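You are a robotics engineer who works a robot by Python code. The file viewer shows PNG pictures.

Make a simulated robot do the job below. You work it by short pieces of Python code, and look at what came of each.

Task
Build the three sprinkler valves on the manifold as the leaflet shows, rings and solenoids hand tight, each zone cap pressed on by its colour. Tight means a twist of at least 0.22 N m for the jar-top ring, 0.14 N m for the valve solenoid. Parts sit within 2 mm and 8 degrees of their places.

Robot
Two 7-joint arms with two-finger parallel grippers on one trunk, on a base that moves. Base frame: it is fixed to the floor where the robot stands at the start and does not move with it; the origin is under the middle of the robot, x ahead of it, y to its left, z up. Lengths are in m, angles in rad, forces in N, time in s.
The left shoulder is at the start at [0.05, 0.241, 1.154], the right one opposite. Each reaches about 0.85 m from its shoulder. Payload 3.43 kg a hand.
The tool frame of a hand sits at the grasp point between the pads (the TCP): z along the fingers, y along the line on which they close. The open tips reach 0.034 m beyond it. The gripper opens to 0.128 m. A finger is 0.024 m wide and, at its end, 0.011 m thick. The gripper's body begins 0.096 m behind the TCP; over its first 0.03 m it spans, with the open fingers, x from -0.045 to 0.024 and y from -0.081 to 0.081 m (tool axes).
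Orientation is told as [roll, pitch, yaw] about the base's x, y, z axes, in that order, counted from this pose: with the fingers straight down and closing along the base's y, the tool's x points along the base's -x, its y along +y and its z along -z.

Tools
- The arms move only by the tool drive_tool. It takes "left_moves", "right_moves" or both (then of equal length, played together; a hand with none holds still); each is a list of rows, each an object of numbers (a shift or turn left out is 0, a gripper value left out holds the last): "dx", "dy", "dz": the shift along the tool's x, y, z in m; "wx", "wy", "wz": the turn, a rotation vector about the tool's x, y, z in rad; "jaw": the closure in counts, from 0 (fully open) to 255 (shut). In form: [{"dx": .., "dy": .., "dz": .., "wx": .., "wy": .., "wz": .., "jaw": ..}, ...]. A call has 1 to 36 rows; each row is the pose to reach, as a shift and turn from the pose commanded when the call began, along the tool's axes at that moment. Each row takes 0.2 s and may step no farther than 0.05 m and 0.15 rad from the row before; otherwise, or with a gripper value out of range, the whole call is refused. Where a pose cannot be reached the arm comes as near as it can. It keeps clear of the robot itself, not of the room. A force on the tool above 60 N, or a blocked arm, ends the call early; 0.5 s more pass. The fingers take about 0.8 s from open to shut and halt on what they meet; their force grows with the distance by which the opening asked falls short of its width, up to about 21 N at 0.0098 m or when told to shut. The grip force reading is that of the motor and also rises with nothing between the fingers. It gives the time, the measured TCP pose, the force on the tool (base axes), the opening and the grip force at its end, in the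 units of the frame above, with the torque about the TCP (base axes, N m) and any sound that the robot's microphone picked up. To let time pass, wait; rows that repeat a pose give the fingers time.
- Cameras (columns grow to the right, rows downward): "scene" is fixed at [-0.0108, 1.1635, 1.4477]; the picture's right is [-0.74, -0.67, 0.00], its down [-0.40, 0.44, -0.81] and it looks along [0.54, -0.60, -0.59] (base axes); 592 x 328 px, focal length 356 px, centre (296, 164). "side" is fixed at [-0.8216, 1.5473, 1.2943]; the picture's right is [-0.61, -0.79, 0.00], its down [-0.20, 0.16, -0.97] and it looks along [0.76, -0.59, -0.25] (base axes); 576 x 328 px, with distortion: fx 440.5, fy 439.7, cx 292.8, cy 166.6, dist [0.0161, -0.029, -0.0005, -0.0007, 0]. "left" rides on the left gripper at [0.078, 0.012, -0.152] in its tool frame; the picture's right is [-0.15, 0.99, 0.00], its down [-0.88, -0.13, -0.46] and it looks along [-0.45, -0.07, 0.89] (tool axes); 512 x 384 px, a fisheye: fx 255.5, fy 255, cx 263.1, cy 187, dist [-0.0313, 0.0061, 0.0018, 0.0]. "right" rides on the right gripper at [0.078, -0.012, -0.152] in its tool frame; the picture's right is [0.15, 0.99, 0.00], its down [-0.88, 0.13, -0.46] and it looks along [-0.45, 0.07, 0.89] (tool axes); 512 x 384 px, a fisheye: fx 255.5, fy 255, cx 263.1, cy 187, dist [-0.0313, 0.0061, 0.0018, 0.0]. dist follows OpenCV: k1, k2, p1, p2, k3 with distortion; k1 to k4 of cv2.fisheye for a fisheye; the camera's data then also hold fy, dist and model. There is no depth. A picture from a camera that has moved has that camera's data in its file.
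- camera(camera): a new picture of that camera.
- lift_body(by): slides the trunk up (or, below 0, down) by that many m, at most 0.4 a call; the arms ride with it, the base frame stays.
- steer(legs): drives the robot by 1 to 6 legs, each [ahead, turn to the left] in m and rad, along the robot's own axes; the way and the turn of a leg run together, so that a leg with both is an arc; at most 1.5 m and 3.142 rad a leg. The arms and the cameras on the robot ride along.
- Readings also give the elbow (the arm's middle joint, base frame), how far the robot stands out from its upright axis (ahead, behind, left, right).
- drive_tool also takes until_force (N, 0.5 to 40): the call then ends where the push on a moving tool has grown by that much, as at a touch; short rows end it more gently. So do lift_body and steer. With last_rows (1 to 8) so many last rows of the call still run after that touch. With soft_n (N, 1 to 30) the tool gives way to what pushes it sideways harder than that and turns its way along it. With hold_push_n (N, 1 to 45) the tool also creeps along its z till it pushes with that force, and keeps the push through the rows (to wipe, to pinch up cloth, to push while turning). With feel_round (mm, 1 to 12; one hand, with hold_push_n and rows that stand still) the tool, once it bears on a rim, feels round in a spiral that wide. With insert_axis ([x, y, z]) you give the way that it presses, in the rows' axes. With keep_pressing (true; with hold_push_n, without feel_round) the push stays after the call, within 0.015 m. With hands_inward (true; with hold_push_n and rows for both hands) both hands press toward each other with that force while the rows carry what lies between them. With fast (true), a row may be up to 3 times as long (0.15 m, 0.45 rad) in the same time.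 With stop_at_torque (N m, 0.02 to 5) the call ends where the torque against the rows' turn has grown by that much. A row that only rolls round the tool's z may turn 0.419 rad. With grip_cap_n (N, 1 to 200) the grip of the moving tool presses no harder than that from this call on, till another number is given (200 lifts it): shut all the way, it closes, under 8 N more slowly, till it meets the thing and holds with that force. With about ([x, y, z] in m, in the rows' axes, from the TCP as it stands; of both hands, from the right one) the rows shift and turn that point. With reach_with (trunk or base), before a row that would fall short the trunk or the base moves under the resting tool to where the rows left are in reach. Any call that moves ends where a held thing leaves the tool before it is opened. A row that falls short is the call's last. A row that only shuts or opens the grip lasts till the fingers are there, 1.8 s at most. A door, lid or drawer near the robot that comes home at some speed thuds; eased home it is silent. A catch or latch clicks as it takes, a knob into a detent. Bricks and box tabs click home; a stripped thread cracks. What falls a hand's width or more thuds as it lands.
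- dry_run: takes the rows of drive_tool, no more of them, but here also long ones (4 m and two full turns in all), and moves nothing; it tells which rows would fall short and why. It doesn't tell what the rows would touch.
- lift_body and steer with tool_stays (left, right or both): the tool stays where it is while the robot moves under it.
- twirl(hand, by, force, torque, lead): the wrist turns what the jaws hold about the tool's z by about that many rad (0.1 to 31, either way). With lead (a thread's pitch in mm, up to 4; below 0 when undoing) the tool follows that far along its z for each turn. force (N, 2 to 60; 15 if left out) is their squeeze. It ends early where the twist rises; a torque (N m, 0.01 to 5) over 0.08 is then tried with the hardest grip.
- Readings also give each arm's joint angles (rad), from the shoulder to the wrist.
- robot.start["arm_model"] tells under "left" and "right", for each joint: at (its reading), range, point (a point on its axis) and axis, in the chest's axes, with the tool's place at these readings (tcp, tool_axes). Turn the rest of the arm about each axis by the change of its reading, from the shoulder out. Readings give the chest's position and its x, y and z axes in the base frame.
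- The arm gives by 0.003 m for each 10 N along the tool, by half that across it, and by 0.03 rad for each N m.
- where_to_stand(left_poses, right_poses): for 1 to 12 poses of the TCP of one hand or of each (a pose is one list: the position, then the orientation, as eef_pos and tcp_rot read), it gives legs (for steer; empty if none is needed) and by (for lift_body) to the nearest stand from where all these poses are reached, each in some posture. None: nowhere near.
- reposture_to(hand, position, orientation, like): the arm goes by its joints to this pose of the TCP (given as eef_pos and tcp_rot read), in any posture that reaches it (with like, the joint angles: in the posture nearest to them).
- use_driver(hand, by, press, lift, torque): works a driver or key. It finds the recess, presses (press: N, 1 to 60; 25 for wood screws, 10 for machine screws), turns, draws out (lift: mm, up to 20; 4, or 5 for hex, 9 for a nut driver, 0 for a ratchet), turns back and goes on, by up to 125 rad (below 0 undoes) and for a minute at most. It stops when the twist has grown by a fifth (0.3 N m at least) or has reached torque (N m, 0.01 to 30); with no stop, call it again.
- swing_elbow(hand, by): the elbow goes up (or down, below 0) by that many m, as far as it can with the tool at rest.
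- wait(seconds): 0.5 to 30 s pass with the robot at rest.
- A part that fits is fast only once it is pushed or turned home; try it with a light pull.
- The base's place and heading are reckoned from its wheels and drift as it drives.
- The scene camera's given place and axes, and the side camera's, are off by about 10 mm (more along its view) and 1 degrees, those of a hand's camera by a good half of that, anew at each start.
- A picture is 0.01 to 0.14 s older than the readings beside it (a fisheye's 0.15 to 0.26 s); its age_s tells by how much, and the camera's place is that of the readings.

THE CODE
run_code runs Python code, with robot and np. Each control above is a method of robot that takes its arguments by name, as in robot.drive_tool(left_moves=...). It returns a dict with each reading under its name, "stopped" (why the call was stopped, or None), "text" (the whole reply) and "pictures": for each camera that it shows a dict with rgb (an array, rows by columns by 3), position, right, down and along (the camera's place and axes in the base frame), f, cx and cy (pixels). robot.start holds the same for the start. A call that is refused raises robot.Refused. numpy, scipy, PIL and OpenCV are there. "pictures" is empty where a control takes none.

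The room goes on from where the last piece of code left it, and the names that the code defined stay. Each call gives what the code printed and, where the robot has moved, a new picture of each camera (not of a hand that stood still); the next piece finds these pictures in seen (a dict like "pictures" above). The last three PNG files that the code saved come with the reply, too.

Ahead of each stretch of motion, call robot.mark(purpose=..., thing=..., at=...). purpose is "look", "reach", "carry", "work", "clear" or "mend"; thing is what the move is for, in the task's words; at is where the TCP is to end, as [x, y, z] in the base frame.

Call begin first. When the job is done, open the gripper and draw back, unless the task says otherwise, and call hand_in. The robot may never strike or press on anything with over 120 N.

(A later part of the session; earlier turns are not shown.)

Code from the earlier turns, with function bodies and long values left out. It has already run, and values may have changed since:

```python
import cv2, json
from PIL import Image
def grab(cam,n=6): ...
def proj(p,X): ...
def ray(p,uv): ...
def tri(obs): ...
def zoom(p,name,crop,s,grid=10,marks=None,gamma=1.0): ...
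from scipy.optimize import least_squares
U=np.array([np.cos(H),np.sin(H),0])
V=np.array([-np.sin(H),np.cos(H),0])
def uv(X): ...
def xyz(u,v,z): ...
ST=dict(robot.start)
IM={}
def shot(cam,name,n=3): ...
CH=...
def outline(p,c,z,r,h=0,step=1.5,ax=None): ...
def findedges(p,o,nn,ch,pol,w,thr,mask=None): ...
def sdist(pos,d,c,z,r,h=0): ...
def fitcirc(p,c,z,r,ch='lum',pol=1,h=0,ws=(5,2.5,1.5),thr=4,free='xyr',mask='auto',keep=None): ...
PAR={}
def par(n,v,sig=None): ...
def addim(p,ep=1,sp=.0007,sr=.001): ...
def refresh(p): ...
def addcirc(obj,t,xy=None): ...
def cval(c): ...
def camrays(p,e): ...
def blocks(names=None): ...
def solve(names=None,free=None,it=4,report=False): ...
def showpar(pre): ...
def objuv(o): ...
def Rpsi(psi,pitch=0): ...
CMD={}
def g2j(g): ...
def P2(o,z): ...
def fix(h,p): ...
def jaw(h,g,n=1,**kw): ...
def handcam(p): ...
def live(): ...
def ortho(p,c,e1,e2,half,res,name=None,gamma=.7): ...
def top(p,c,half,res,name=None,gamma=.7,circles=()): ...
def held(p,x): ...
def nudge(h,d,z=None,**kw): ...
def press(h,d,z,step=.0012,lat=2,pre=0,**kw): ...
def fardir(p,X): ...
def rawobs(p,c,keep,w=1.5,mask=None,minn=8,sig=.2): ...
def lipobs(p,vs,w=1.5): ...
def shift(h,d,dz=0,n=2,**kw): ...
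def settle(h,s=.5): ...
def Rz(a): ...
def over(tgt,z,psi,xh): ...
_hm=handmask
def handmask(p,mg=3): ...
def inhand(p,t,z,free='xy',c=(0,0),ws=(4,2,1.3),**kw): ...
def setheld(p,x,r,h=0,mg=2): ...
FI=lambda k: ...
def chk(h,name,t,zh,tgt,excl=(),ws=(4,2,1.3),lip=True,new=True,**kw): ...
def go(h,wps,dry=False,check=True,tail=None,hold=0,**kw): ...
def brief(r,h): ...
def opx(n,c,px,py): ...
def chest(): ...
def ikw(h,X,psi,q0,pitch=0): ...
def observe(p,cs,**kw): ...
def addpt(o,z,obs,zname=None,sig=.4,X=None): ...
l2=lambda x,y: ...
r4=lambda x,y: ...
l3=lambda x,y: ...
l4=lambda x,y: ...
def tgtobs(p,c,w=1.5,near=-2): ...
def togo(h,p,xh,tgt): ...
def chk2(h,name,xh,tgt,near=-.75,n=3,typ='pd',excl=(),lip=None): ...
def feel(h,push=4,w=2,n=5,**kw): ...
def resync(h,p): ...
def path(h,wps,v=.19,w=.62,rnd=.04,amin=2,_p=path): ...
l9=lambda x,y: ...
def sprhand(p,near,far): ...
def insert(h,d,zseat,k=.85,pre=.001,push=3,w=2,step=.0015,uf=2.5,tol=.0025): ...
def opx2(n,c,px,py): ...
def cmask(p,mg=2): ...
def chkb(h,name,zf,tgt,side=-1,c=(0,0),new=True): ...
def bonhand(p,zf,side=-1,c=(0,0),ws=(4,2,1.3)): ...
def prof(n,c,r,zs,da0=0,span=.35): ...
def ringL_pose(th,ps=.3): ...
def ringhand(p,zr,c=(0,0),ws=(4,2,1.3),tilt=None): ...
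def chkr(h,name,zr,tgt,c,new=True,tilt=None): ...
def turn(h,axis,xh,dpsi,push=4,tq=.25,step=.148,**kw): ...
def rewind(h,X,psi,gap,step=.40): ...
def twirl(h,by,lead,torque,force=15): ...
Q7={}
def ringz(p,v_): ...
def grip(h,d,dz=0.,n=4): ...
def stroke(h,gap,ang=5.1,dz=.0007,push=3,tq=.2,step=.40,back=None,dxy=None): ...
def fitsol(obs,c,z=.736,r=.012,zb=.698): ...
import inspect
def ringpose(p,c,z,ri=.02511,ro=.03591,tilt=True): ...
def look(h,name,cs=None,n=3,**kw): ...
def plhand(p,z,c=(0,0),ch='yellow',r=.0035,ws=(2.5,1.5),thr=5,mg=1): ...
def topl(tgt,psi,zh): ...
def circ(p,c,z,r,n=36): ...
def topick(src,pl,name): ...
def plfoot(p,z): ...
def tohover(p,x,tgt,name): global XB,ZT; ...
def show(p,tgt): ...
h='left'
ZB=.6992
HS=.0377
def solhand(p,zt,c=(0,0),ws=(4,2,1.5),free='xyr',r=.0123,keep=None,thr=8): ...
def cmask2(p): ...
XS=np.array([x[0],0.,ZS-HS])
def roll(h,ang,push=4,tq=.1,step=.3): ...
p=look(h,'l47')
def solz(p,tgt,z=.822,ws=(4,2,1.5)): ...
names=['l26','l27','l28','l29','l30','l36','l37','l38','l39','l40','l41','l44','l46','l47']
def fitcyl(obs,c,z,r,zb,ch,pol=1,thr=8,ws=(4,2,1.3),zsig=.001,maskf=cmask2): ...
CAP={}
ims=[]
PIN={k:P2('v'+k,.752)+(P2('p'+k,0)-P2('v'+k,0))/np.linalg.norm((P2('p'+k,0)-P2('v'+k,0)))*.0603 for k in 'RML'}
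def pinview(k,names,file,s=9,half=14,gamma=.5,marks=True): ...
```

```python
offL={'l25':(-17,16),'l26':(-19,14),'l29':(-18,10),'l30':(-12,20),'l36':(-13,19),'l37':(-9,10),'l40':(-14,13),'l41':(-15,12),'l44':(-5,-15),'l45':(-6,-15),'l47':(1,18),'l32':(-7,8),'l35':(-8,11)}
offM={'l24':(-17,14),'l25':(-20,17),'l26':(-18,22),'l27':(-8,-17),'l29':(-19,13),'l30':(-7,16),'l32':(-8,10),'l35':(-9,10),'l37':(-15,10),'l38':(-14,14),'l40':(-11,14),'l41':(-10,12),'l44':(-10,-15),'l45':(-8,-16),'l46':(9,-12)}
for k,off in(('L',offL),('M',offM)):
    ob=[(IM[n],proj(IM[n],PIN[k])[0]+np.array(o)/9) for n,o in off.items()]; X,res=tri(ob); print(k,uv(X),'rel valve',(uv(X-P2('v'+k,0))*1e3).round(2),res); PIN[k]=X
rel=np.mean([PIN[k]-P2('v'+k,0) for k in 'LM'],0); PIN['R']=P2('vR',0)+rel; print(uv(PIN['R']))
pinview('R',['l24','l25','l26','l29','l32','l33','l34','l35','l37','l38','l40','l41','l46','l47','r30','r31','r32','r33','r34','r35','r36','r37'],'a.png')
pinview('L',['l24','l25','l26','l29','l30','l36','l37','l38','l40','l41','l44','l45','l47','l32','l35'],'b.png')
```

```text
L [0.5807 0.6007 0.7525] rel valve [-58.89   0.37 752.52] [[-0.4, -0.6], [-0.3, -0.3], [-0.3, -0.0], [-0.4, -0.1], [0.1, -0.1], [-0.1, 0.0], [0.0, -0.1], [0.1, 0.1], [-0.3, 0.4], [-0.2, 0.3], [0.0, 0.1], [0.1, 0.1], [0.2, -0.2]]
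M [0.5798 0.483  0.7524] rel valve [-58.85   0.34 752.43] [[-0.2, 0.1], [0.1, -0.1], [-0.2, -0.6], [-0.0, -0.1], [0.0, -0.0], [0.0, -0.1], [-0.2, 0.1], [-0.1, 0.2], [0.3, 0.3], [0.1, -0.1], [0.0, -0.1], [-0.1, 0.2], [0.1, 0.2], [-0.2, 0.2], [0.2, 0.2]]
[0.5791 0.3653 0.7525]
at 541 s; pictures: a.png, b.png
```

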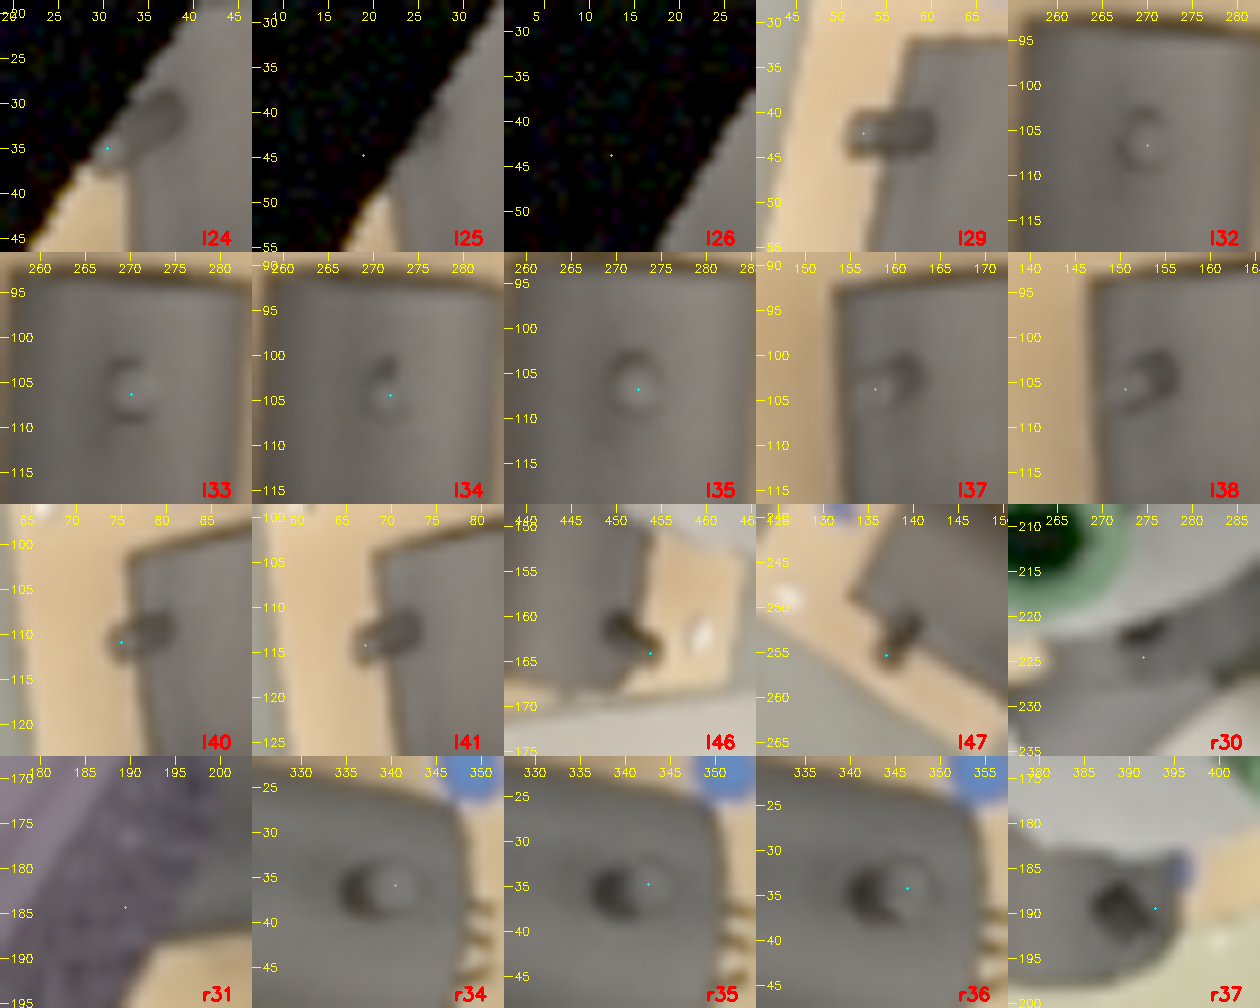

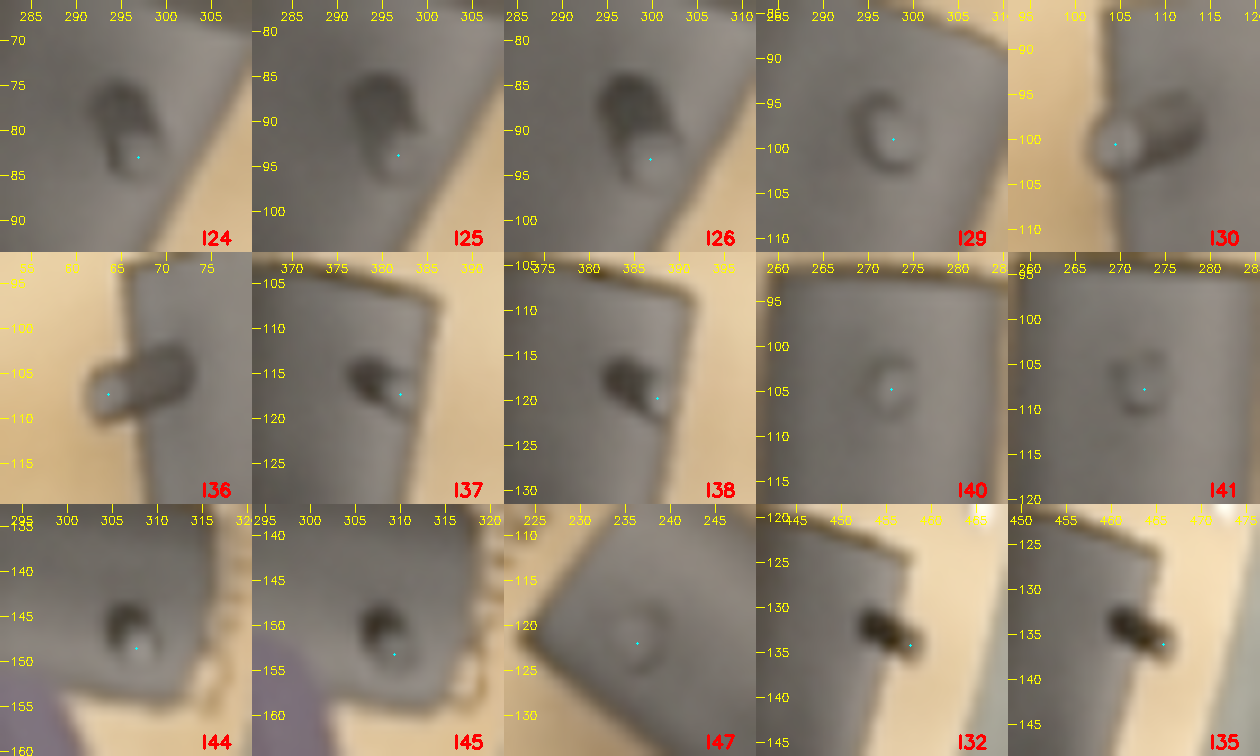

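```python
for k,off in(('L',offL),('M',offM)):
    pass
for k in 'RML': par('n'+k+'.x',PIN[k][0]); par('n'+k+'.y',PIN[k][1])
for k in 'BGY': par('c'+k+'.x',CAP[k][0]); par('c'+k+'.y',CAP[k][1])
print([(k[:-2],objuv(k[:-2])) for k in PAR if k.startswith('peg') and k.endswith('.x')])
h='left'; fix(h,IM['l47']); ZC=.7542; a=CMD[h][0].copy()
robot.mark(purpose='clear',thing='valve solenoid on the left valve',at=np.r_[a[:2],.885].tolist())
robot.mark(purpose='reach',thing='green zone cap',at=P2('cG',ZC).tolist())
wp=[(np.r_[a[:2],.888],-.65,.039),(P2('cG',.85)-.03*V-.008*U,-.1,.031),(P2('cG',.79),0.,.031),(P2('cG',ZC),0.,.031)]
G=go(h,wp,dry=True,rnd=.018,tail=(.009,3)); print(np.array([np.r_[uv(g[:3]),g[3]] for g in G]).round(3).tolist())
go(h,wp,rnd=.018,tail=(.009,3)); settle(h)
p=look(h,'l48'); solve(names=['l48'],free=FI,it=3); togo(h,p,[0,0,-.03],'cG')
zoom(p,'a.png',(225,115,320,200),10,10,gamma=.8)
```

```text
[('peg1', array([0.59  , 0.7239])), ('peg2', array([0.5905, 0.7678])), ('peg3', array([0.5909, 0.8119])), ('peg4', array([0.6157, 0.7896])), ('peg5', array([0.665 , 0.7453])), ('peg6', array([0.6909, 0.811 ]))]
13 every row is in reach
[[0.623, 0.601, 0.859, -0.693], [0.625, 0.608, 0.884, -0.628], [0.634, 0.635, 0.879, -0.519], [0.644, 0.663, 0.871, -0.406], [0.653, 0.692, 0.863, -0.294], [0.663, 0.72, 0.856, -0.181], [0.671, 0.745, 0.841, -0.087], [0.675, 0.761, 0.811, -0.034], [0.678, 0.771, 0.779, -0.001], [0.678, 0.771, 0.763, 0.0]]
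t=544.0 left uvz=[0.6773 0.7716 0.7533] err=[-0.7  0.6 -0.9] psi=-0.003 rp=[-0.003  0.007] F=[-0.3, -0.6, -0.3] Tq=[-0.01, -0.04, 0.02] gap=0.0314 gf=0.1 elbow=[0.39 0.74 1.01] q=[1.22, 0.55, -1.3, 1.13, 1.27, -1.52, -0.05] chest z=1.1024
l48 ['dotG.dotG', 'vL.tin'] 
 TCP [0.678  0.7703 0.7541] true-cmd [-0.  -0.7 -0.1] rp [-0.0016  0.0056] z 0.7241 to go (u,v) mm [0.2  0.78]
at 545 s; pictures: scene, left, side, a.png
```

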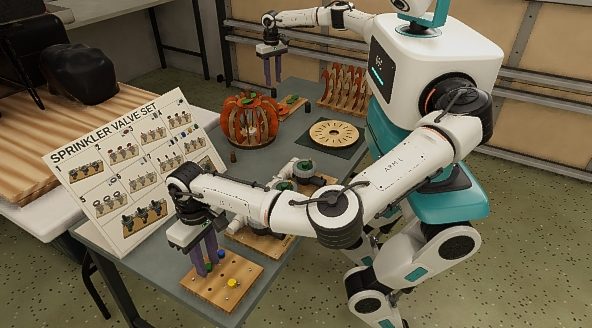

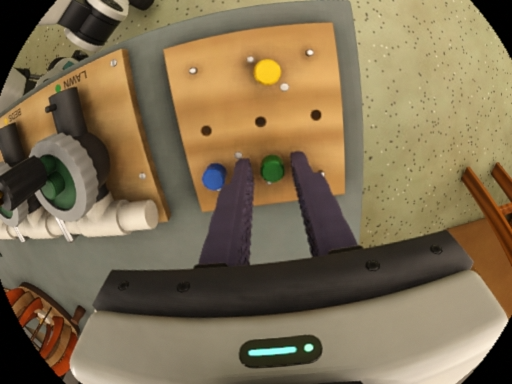

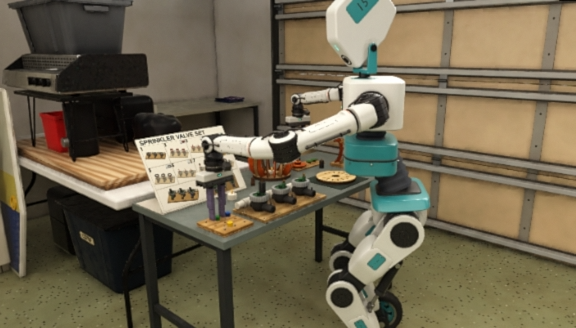

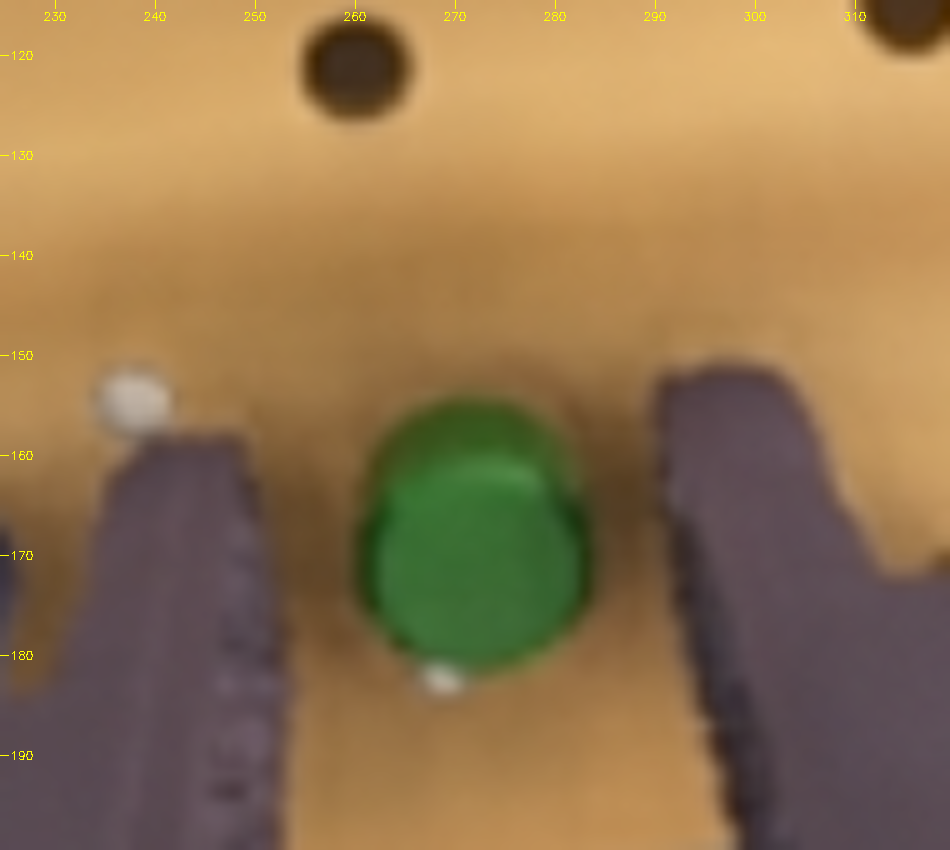

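```python
h='right'
q=shot(h,'r40',3); addim(q)
x=solhand(q,ZB+HS-q['T'][2]); print(uv(q['T']),uv(held(q,x)),objuv('sol3'),objuv('sol2'), uv(CMD[h][0]))
S3=np.r_[held(q,x)[:2],.7535]; S3=S3+np.r_[(CMD[h][0]-q['T'])[:2],0]*0
robot.mark(purpose='reach',thing='second valve solenoid',at=S3.tolist())
go(h,[(S3,-.4,.042)],tail=(.009,3),v=.15); settle(h)
p=shot(h,'r41',3); addim(p); ZS=ZB+HS-p['T'][2]; x=solhand(p,ZS); solhand(p,ZS,free='xyzr'); x=solhand(p,ZS)
zoom(p,'a.png',(210,125,305,210),10,10,gamma=.6,marks=p['he'])
```

```text
solenoid in hand [ -0.46   0.08 -63.44  12.2 ] rms 0.26 n 68
[ 1.0494 -0.1005  0.8003] [ 1.0489 -0.1003  0.7369] [ 1.0488 -0.101 ] [ 0.8526 -0.0563] [ 1.0488 -0.101   0.8   ]
t=546.2 right uvz=[ 1.0493 -0.0998  0.7542] err=[0.4 0.5 0.7] psi=-0.403 rp=[-0.003  0.005] F=[-0.2, 1.0, -0.5] Tq=[-0.05, 0.01, 0.01] gap=0.0417 gf=0.0 elbow=[ 0.76 -0.12  1.07] q=[1.19, 1.3, -1.47, 0.86, -1.47, 1.31, -2.61] chest z=1.1024
solenoid in hand [ -0.31  -1.04 -17.78  12.29] rms 0.45 n 80
solenoid in hand [  2.76  -0.73 -24.57  12.9 ] rms 0.38 n 79
solenoid in hand [ -0.31  -1.04 -17.78  12.29] rms 0.45 n 80
at 547 s; pictures: scene, right, side, a.png
```

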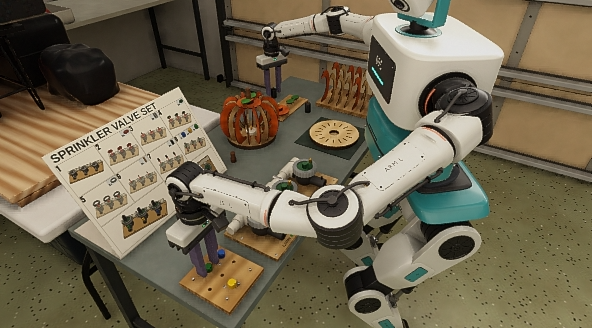

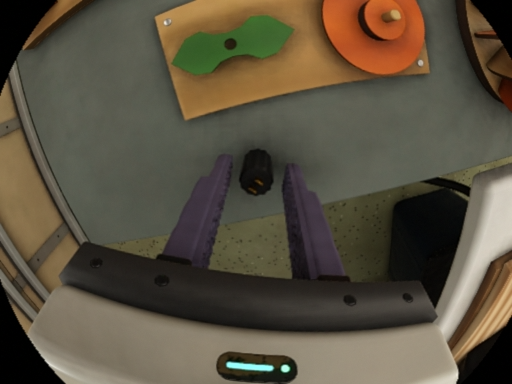

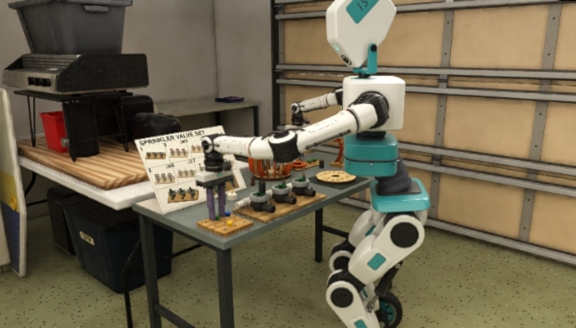

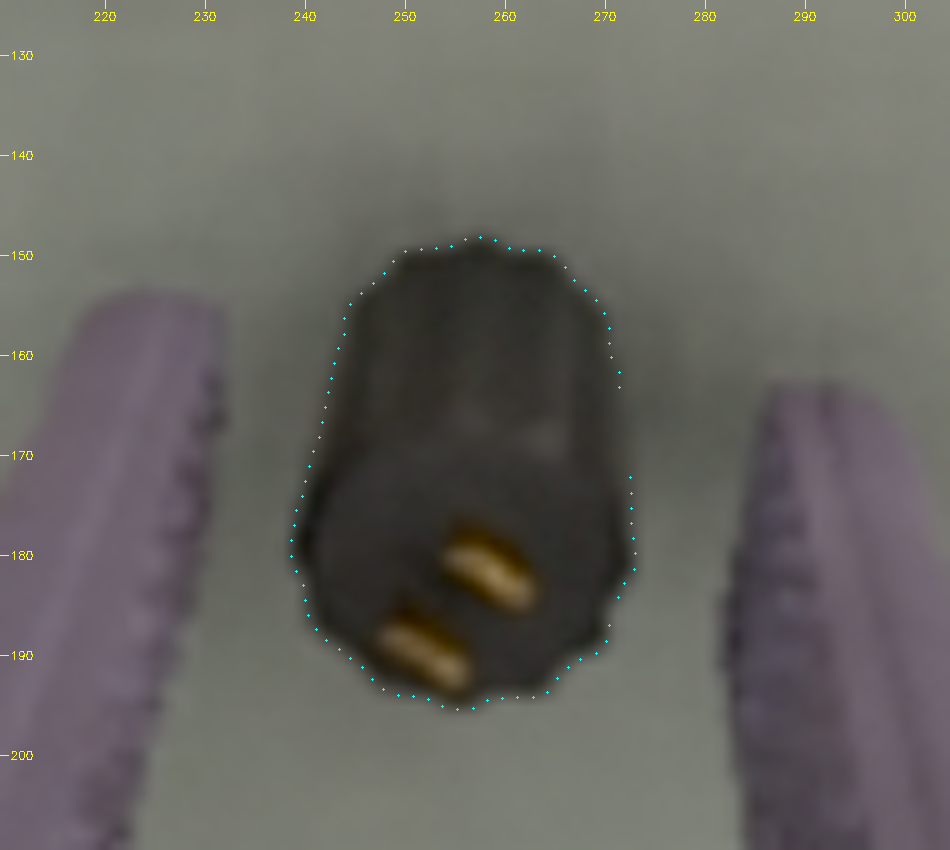

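```python
d=held(p,[0,x[1]+.0001,x[2]])-held(p,[0,0,x[2]])
grip(h,d); settle(h)
q=shot(h,'r42',3); addim(q); x=solhand(q,ZS,[x[0],-.0002],ws=(2,1.5),free='xy',r=x[3]); zoom(q,'b.png',(210,125,305,210),10,10,gamma=.6,marks=q['he'])
XS=np.array([x[0],x[1],ZS-HS]); psi=1.68
tg=over('pR',.803-XS[2]+.003,psi,XS); a=CMD[h][0].copy()
wp=[(np.r_[a[:2],.80],-.36,None),(xyz(.91,-.035,.88),.05,None),(xyz(.765,.14,.885),.9,None),(np.r_[tg[:2]+(.008*U-.008*V)[:2],.886],psi,None),(tg,psi,None)]
G=go(h,wp,dry=True,rnd=.02,tail=(.012,4)); print(np.array([np.r_[uv(g[:3]),g[3]] for g in G]).round(3).tolist())
```

```text
t=547.8 right uvz=[ 1.0491 -0.1007  0.7546] err=[0.6 0.5 1.1] psi=-0.403 rp=[-0.003  0.005] F=[-0.6, -0.5, -0.3] Tq=[0.01, -0.01, 0.0] gap=0.0247 gf=21.2 elbow=[ 0.76 -0.12  1.07] q=[1.19, 1.31, -1.47, 0.87, -1.47, 1.31, -2.61] chest z=1.1024
solenoid in hand [  0.49  -0.09 -17.78  12.29] rms 0.35 n 48
25 every row is in reach
[[1.049, -0.101, 0.774, -0.382], [1.038, -0.096, 0.805, -0.331], [1.009, -0.082, 0.823, -0.243], [0.979, -0.068, 0.84, -0.154], [0.949, -0.053, 0.858, -0.065], [0.919, -0.039, 0.875, 0.026], [0.895, -0.017, 0.881, 0.138], [0.874, 0.008, 0.881, 0.261], [0.853, 0.034, 0.882, 0.384], [0.832, 0.059, 0.883, 0.506], [0.811, 0.084, 0.883, 0.629], [0.79, 0.11, 0.884, 0.752], [0.769, 0.135, 0.885, 0.874], [0.749, 0.165, 0.885, 0.991], [0.729, 0.197, 0.885, 1.106], [0.709, 0.229, 0.885, 1.221], [0.689, 0.261, 0.886, 1.336], [0.669, 0.293, 0.886, 1.45], [0.649, 0.325, 0.886, 1.565], [0.629, 0.355, 0.882, 1.665], [0.621, 0.365, 0.873, 1.68]]
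at 548 s; pictures: scene, right, side, b.png
```

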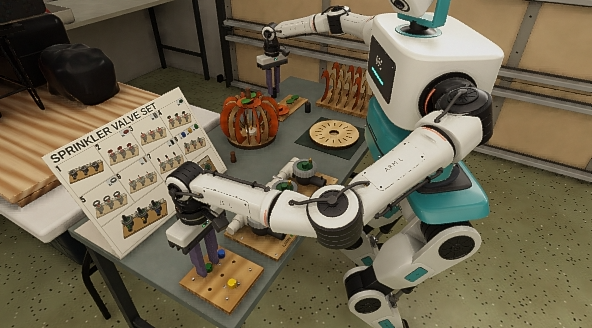

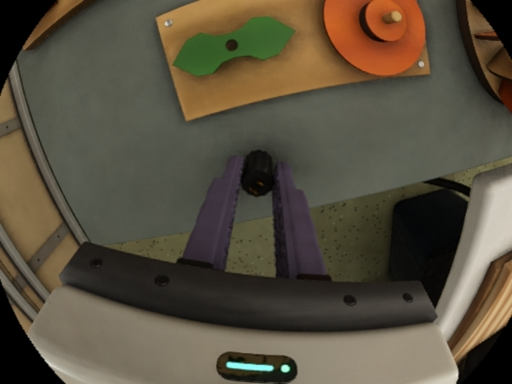

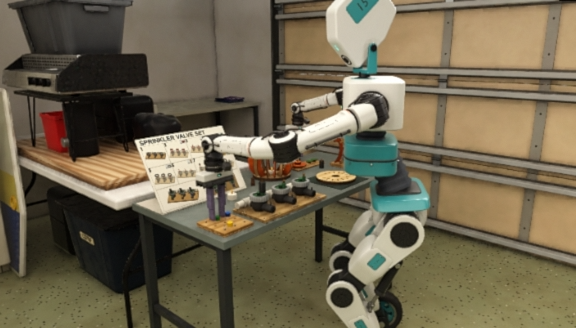

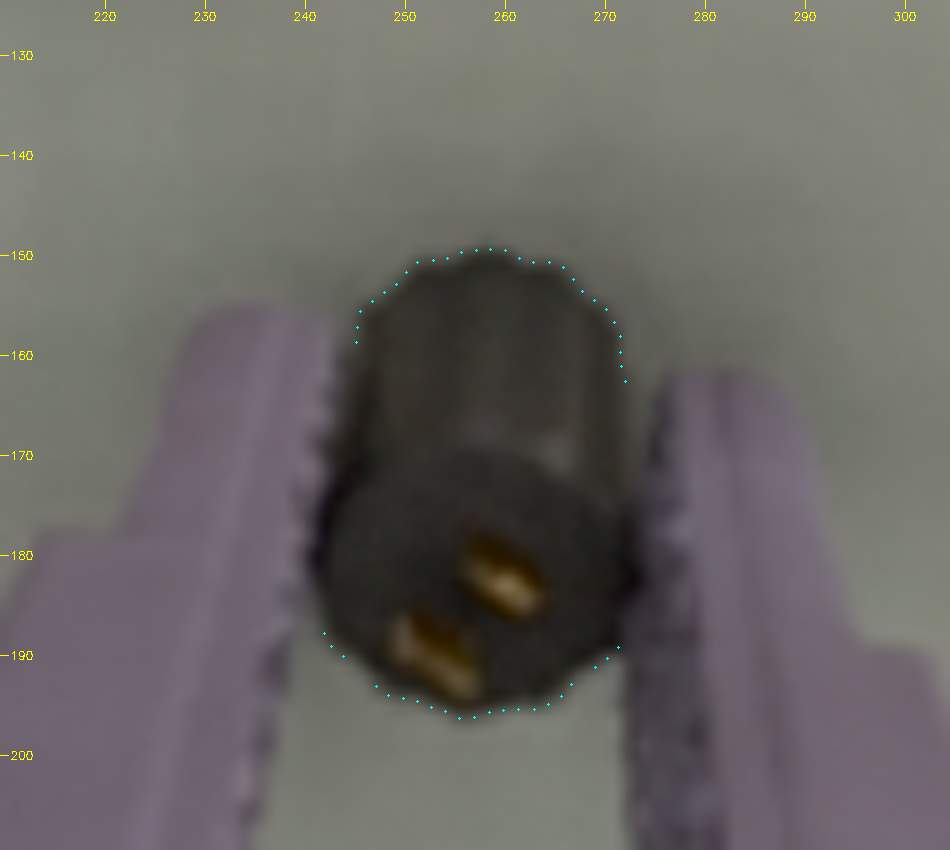

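```python
ZS-=.0004; x=solhand(q,ZS,x[:2],ws=(2,1.5),free='xy',r=x[3]); XS=np.array([x[0],x[1],ZS-HS]); tg=over('pR',.803-XS[2]+.0035,psi,XS)
robot.mark(purpose='carry',thing='valve solenoid to the right valve port',at=over('pR',.845,psi,XS).tolist())
wp=[(np.r_[a[:2],.825],-.36,None),(xyz(.91,-.035,.885),.03,None),(xyz(.765,.14,.887),.85,None),(np.r_[tg[:2]+(.008*U-.008*V)[:2],.888],psi,None),(tg,psi,None)]
go(h,wp,rnd=.02,tail=(.012,4)); settle(h)
p=look(h,'r43'); solve(names=['r43'],free=FI,it=3); d=togo(h,p,XS,'pR'); x2=solhand(p,ZS,x[:2],ws=(2,1.5),free='xy',r=x[3])
zoom(p,'a.png',(210,115,305,200),10,10,gamma=.6,marks=np.vstack([p['he'],circ(p,P2('pR',0),PAR['ph.z'],.0075),circ(p,P2('vR',0),PAR['tring.z'],PAR['tin.r'])]))
```

```text
solenoid in hand [  0.63  -0.11 -18.18  12.29] rms 0.30 n 51
t=553.8 right uvz=[0.6224 0.3648 0.864 ] err=[1.7 0.4 1.6] psi=1.674 rp=[0.006 0.   ] F=[0.4, 0.2, -0.1] Tq=[-0.03, -0.01, 0.02] gap=0.0247 gf=20.9 elbow=[0.82 0.14 1.06] q=[1.42, 0.44, -1.46, 2.21, -1.65, 1.69, -2.46] chest z=1.1073
r43 ['dotB.dotB', 'dotG.dotG', 'vR.tin'] 
 TCP [0.622  0.3652 0.8644] true-cmd [1.3 0.8 2. ] rp [0.005  0.0001] z 0.8085 to go (u,v) mm [-1.04 -0.75]
solenoid in hand [  0.77  -0.11 -18.18  12.29] rms 0.42 n 44
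at 554 s; pictures: scene, right, side, a.png
```

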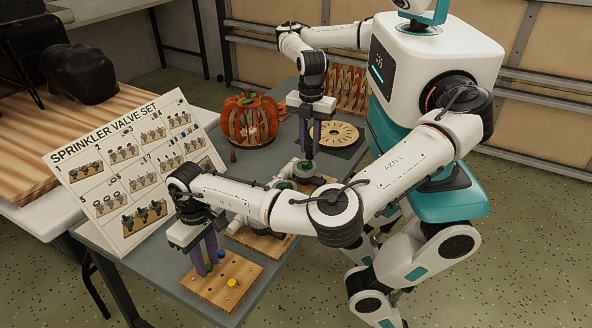

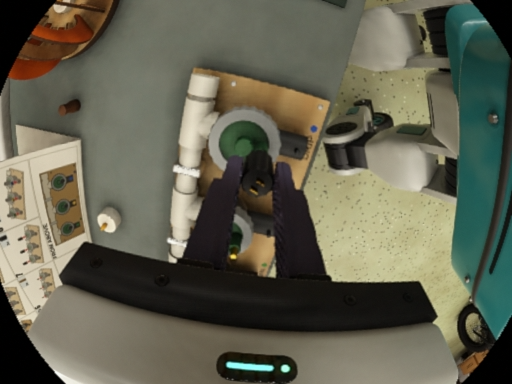

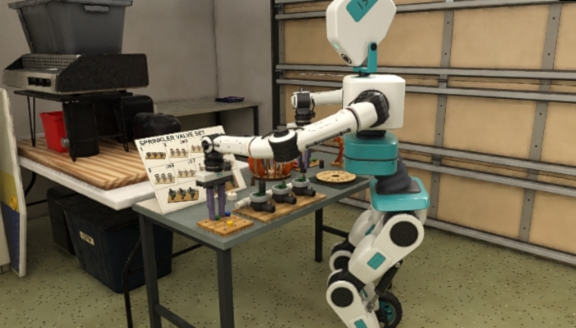

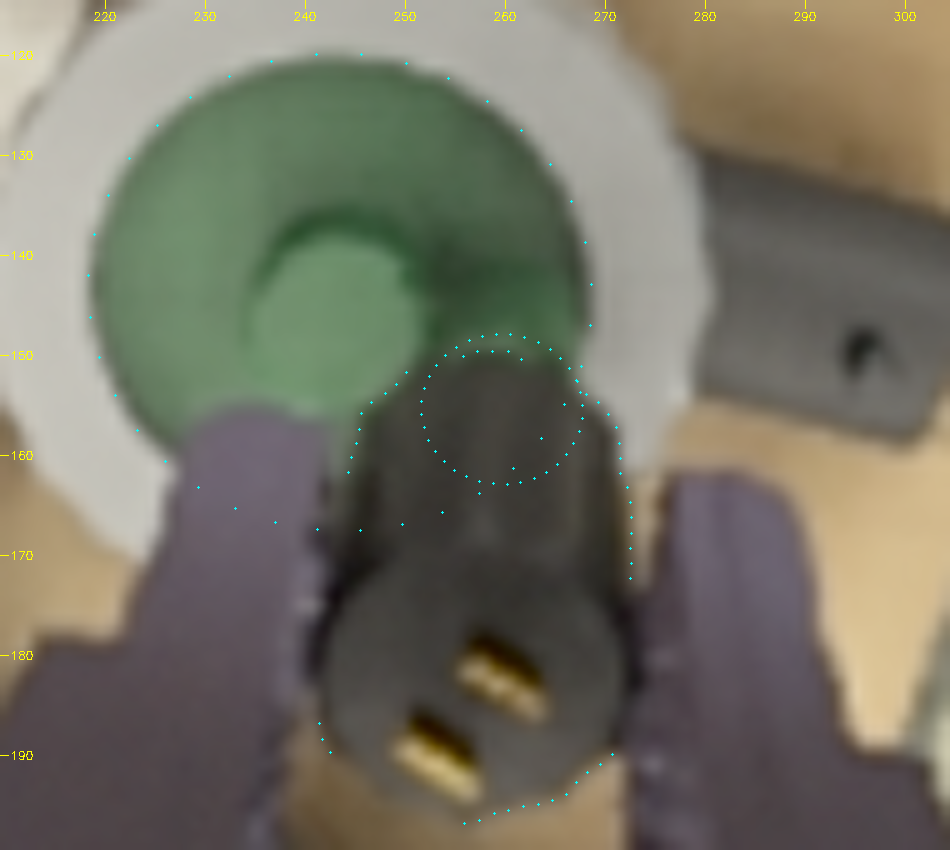

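```python
fix(h,p); press(h,d*.55,.7895-XS[2]-.004,lat=1,pre=.002,step=.002,until_force=2.5); settle(h)
p=look(h,'r44'); solve(names=['r44'],free=FI,it=3); d=togo(h,p,XS,'pR'); x2=solhand(p,ZS,x[:2],ws=(2,1.5),free='xy',r=x[3]); print(ST['right_mean force'])
zoom(p,'a.png',(210,115,305,200),10,10,gamma=.6,marks=np.vstack([p['he'],circ(p,P2('vR',0),PAR['tring.z'],PAR['tin.r'])]))
```

```text
t=556.8 right uvz=[0.6216 0.3645 0.8486] err=[ 0.1 -0.3  7.2] psi=1.672 rp=[0.006 0.   ] F=[-0.3, 0.4, 0.3] Tq=[-0.04, 0.0, -0.02] gap=0.0247 gf=21.2 elbow=[0.82 0.14 1.06] q=[1.39, 0.44, -1.49, 2.2, -1.7, 1.67, -2.47] chest z=1.1072
    ["stopped in row 10 (right hand): the force on the tool changed by as much as was asked; the commanded pose now lies on the row's line, as far along as the tool got"]
r44 ['dotB.dotB', 'vR.tin'] 
 TCP [0.6223 0.3649 0.8485] true-cmd [ 0.9  0.1 -0.1] rp [0.0047 0.0001] z 0.7926 to go (u,v) mm [-1.37 -0.45]
solenoid in hand [  0.64  -0.08 -18.18  12.29] rms 0.38 n 51
[-0.34, -0.16, 0.39]
at 557 s; pictures: scene, right, side, a.png
```

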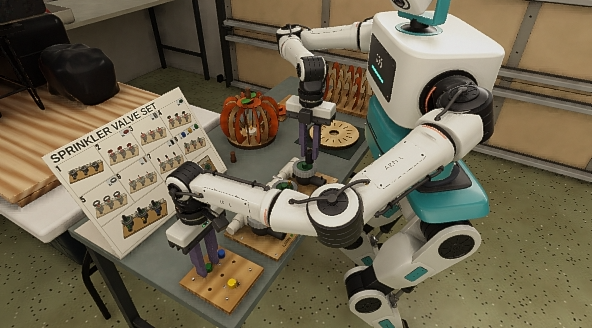

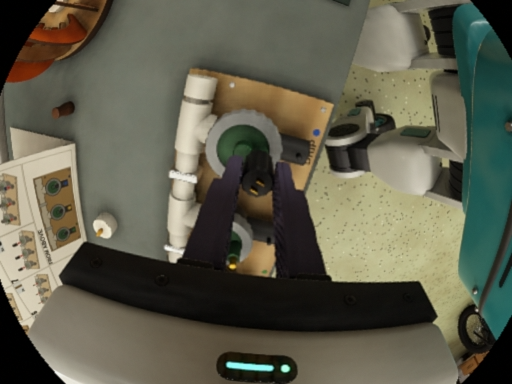

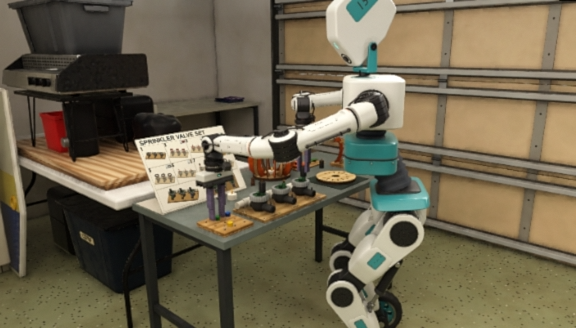

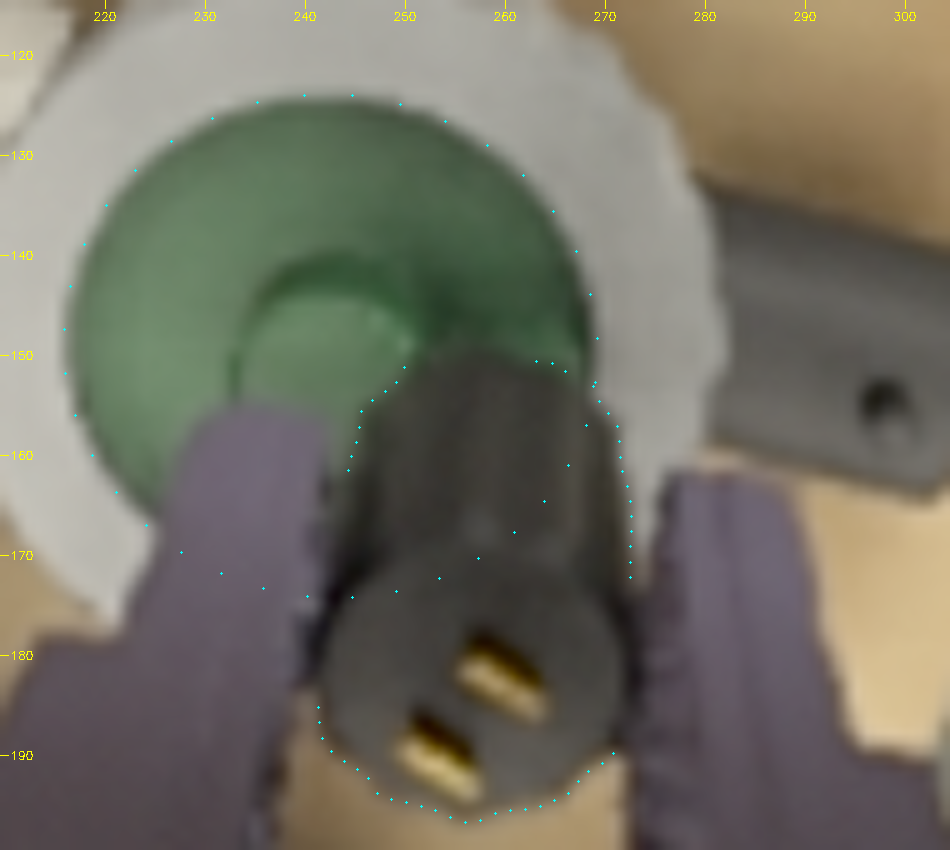

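```python
fix(h,p); press(h,d*1.05,.7895-XS[2]-.004,lat=2,pre=-.0002,step=.0015,until_force=2.5); settle(h)
p=look(h,'r45'); solve(names=['r45'],free=FI,it=3); d=togo(h,p,XS,'pR'); x2=solhand(p,ZS,x[:2],ws=(2,1.5),free='xy',r=x[3]); print(ST['right_mean force'])
```

```text
t=559.0 right uvz=[0.6212 0.3645 0.8449] err=[0.3 0.1 3.5] psi=1.674 rp=[0.005 0.   ] F=[0.3, -0.1, 0.1] Tq=[0.0, 0.0, 0.0] gap=0.0247 gf=20.9 elbow=[0.82 0.14 1.06] q=[1.39, 0.44, -1.5, 2.21, -1.7, 1.66, -2.46] chest z=1.1073
    ["stopped in row 6 (right hand): the force on the tool changed by as much as was asked; the commanded pose now lies on the row's line, as far along as the tool got"]
r45 ['dotB.dotB', 'vR.tin'] 
 TCP [0.6213 0.3644 0.8453] true-cmd [ 0.4 -0.   0.4] rp [ 0.0039 -0.    ] z 0.7894 to go (u,v) mm [-0.38  0.03]
solenoid in hand [  0.67  -0.1  -18.18  12.29] rms 0.34 n 47
[-0.53, -0.06, 0.07]
at 559 s; pictures: scene, side
```

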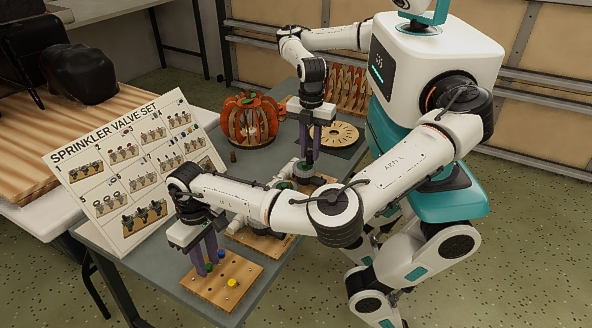

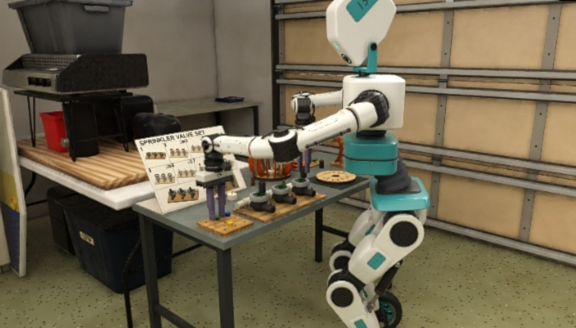

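```python
robot.mark(purpose='work',thing='valve solenoid on the right valve (screw down)',at=P2('pR',.841).tolist())
fix(h,p); r=turn(h,P2('pR',0)-.5*d,XS,-4.95,tq=.1); settle(h)
p=look(h,'r46'); solve(names=['r46'],free=FI,it=3); d=togo(h,p,XS,'pR'); x2=solhand(p,ZS,x[:2],ws=(2,1.5),free='xy',r=x[3]); print(ST['right_mean force']); d0=togo(h,p,[0,-.0001,-.035],'pR')
```

```text
t=566.7 right uvz=[0.6204 0.3649 0.844 ] err=[0. 0. 0.] psi=-3.275 rp=[-0.002 -0.003] F=[0.2, 0.7, 2.6] Tq=[0.02, -0.01, 0.0] gap=0.0247 gf=21.0 elbow=[0.79 0.14 0.97] q=[1.07, 0.38, -1.21, 2.21, -1.87, 1.96, 2.41] chest z=1.1073
r46 ['dotY.dotY', 'dotG.dotG', 'vR.tin', 'vM.tin', 'vL.tin'] 
 TCP [0.6216 0.365  0.844 ] true-cmd [1.2 0.  0. ] rp [-0.002 -0.004] z 0.7881 to go (u,v) mm [-0.04 -0.26]
solenoid in hand [  0.35   0.05 -18.18  12.29] rms 0.41 n 41
[0.34, 0.38, 2.9]
r46 ['dotY.dotY', 'dotG.dotG', 'vR.tin', 'vM.tin', 'vL.tin'] 
 TCP [0.6216 0.365  0.844 ] true-cmd [1.2 0.  0. ] rp [-0.002 -0.004] z 0.8090 to go (u,v) mm [-0.74 -0.11]
at 567 s; pictures: scene, right, side
```

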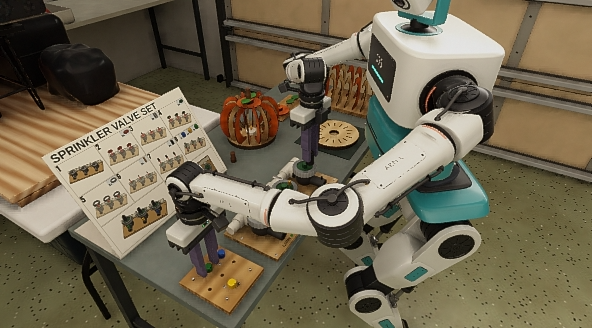

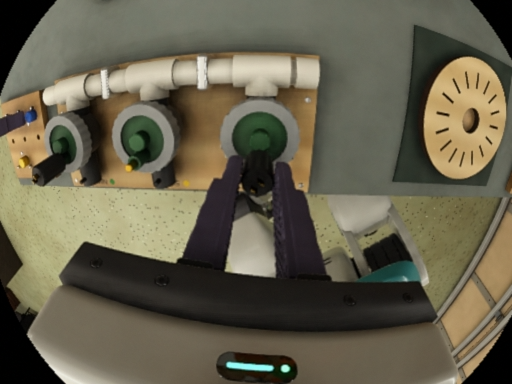

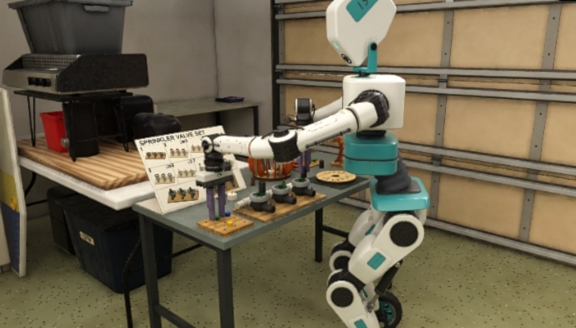

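```python
r=stroke(h,.034,ang=5.0,tq=.1,dxy=d0*.7)
if not r['stopped']: r=stroke(h,.034,ang=5.0,tq=.1)
Q7[h]=ST[h+'_joint angles'][6]; r=twirl(h,8,1.5,.20); settle(h)
p=look(h,'r47'); solve(names=['r47'],free=FI,it=3); d=togo(h,p,[0,0,-.035],'pR'); solz(p,'pR')
zoom(p,'a.png',(210,115,305,200),10,10,gamma=.6,marks=p['he'])
```

```text
t=575.2 right uvz=[0.6215 0.3652 0.8423] err=[0. 0. 0.] psi=-3.274 rp=[0.002 0.001] F=[1.0, 2.1, 2.7] Tq=[0.07, -0.09, 0.05] gap=0.0242 gf=21.0 elbow=[0.8  0.14 1.01] q=[1.2, 0.41, -1.35, 2.2, -1.82, 1.82, 2.45] chest z=1.1116
t=582.9 right uvz=[0.6207 0.3648 0.84  ] err=[0. 0. 0.] psi=-3.273 rp=[0.002 0.002] F=[1.9, 0.9, 2.6] Tq=[0.06, -0.11, -0.01] gap=0.0248 gf=20.8 elbow=[0.81 0.14 1.02] q=[1.22, 0.42, -1.39, 2.2, -1.81, 1.79, 2.45] chest z=1.112
t=614.9 right uvz=[0.6202 0.3656 0.8387] err=[0. 0. 0.] psi=-0.669 rp=[0.001 0.006] F=[0.1, 0.0, -0.2] Tq=[0.02, 0.01, -0.01] gap=0.0403 gf=0.0 elbow=[0.81 0.13 1.05] q=[1.34, 0.44, -1.5, 2.2, -1.75, 1.66, -0.13] chest z=1.112
    ['fingers rolled: 4.294', 'strokes: 4', 'stopped: the twist at the wrist rose to the torque asked for']
{'left_mean force': [-0.05, 0.06, -0.1], 'right_mean force': [-0.15, 0.23, 0.1], 'fingers rolled': 4.294, 'strokes': 4}
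r47 ['dotB.dotB', 'dotY.dotY', 'dotG.dotG', 'vR.tin', 'vM.tin', 'vL.tin'] 
 TCP [0.6204 0.366  0.8388] true-cmd [0.3 0.4 0.1] rp [0.0019 0.0064] z 0.8038 to go (u,v) mm [ 0.45 -1.12]
pR solenoid top 0.8221 bottom 0.7844 rms 0.71 n 54
at 615 s; pictures: scene, right, side, a.png
```

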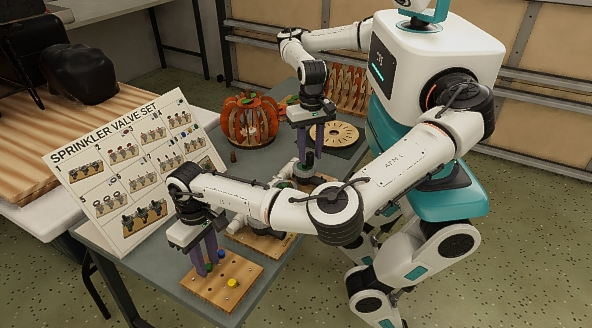

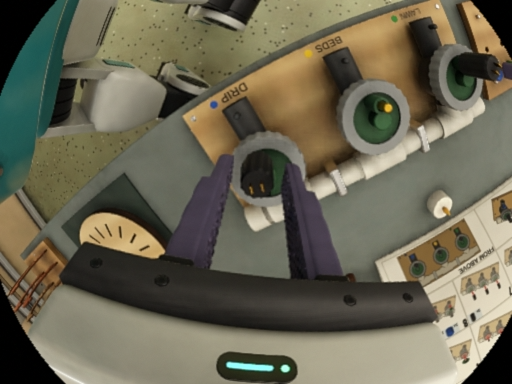

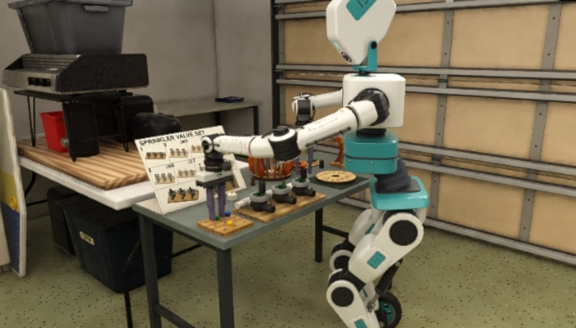

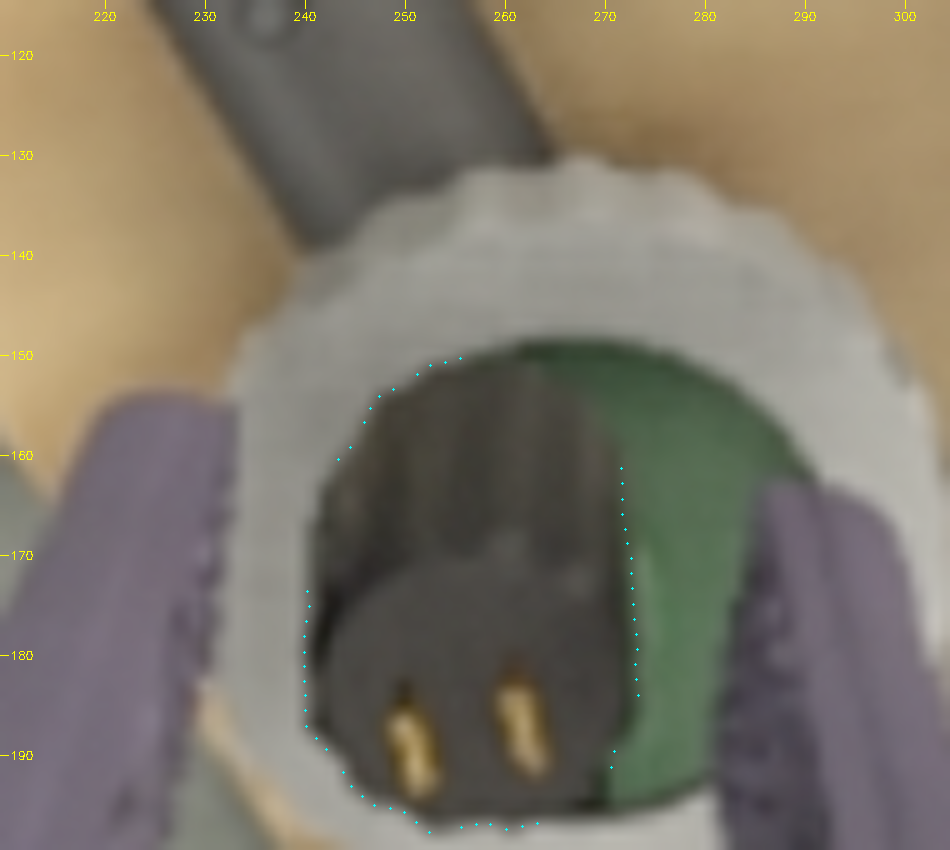

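```python
S2=P2('sol2',.736)
cand=[]
for n,q in IM.items():
    if n.startswith('r'):
        c=proj(q,S2)[0]
        if 10<c[0]<500 and 10<c[1]<255 and (S2-q['position'])@q['along']>0: cand.append((round(float(np.linalg.norm(S2-q['position'])),3),n,c.round().tolist()))
print(sorted(cand)[:10])
best=[n for _,n,_ in sorted(cand)[:4]]
ims=[cv2.resize(IM[n]['rgb'],None,fx=1.3,fy=1.3) for n in best]
Image.fromarray(np.vstack([np.hstack(ims[:2]),np.hstack(ims[2:])])).save('a.png')
s=grab('scene',4); zoom(s,'b.png',(255,70,385,160),8,10)
```

```text
[(0.188, 'r12', [157.0, 172.0]), (0.23, 'r17', [478.0, 76.0]), (0.388, 'r2', [15.0, 129.0]), (0.552, 'r29', [18.0, 244.0]), (0.554, 'r28', [20.0, 245.0]), (0.558, 'r27', [22.0, 244.0]), (0.629, 'r1', [18.0, 86.0])]
at 615 s; pictures: a.png, b.png
```

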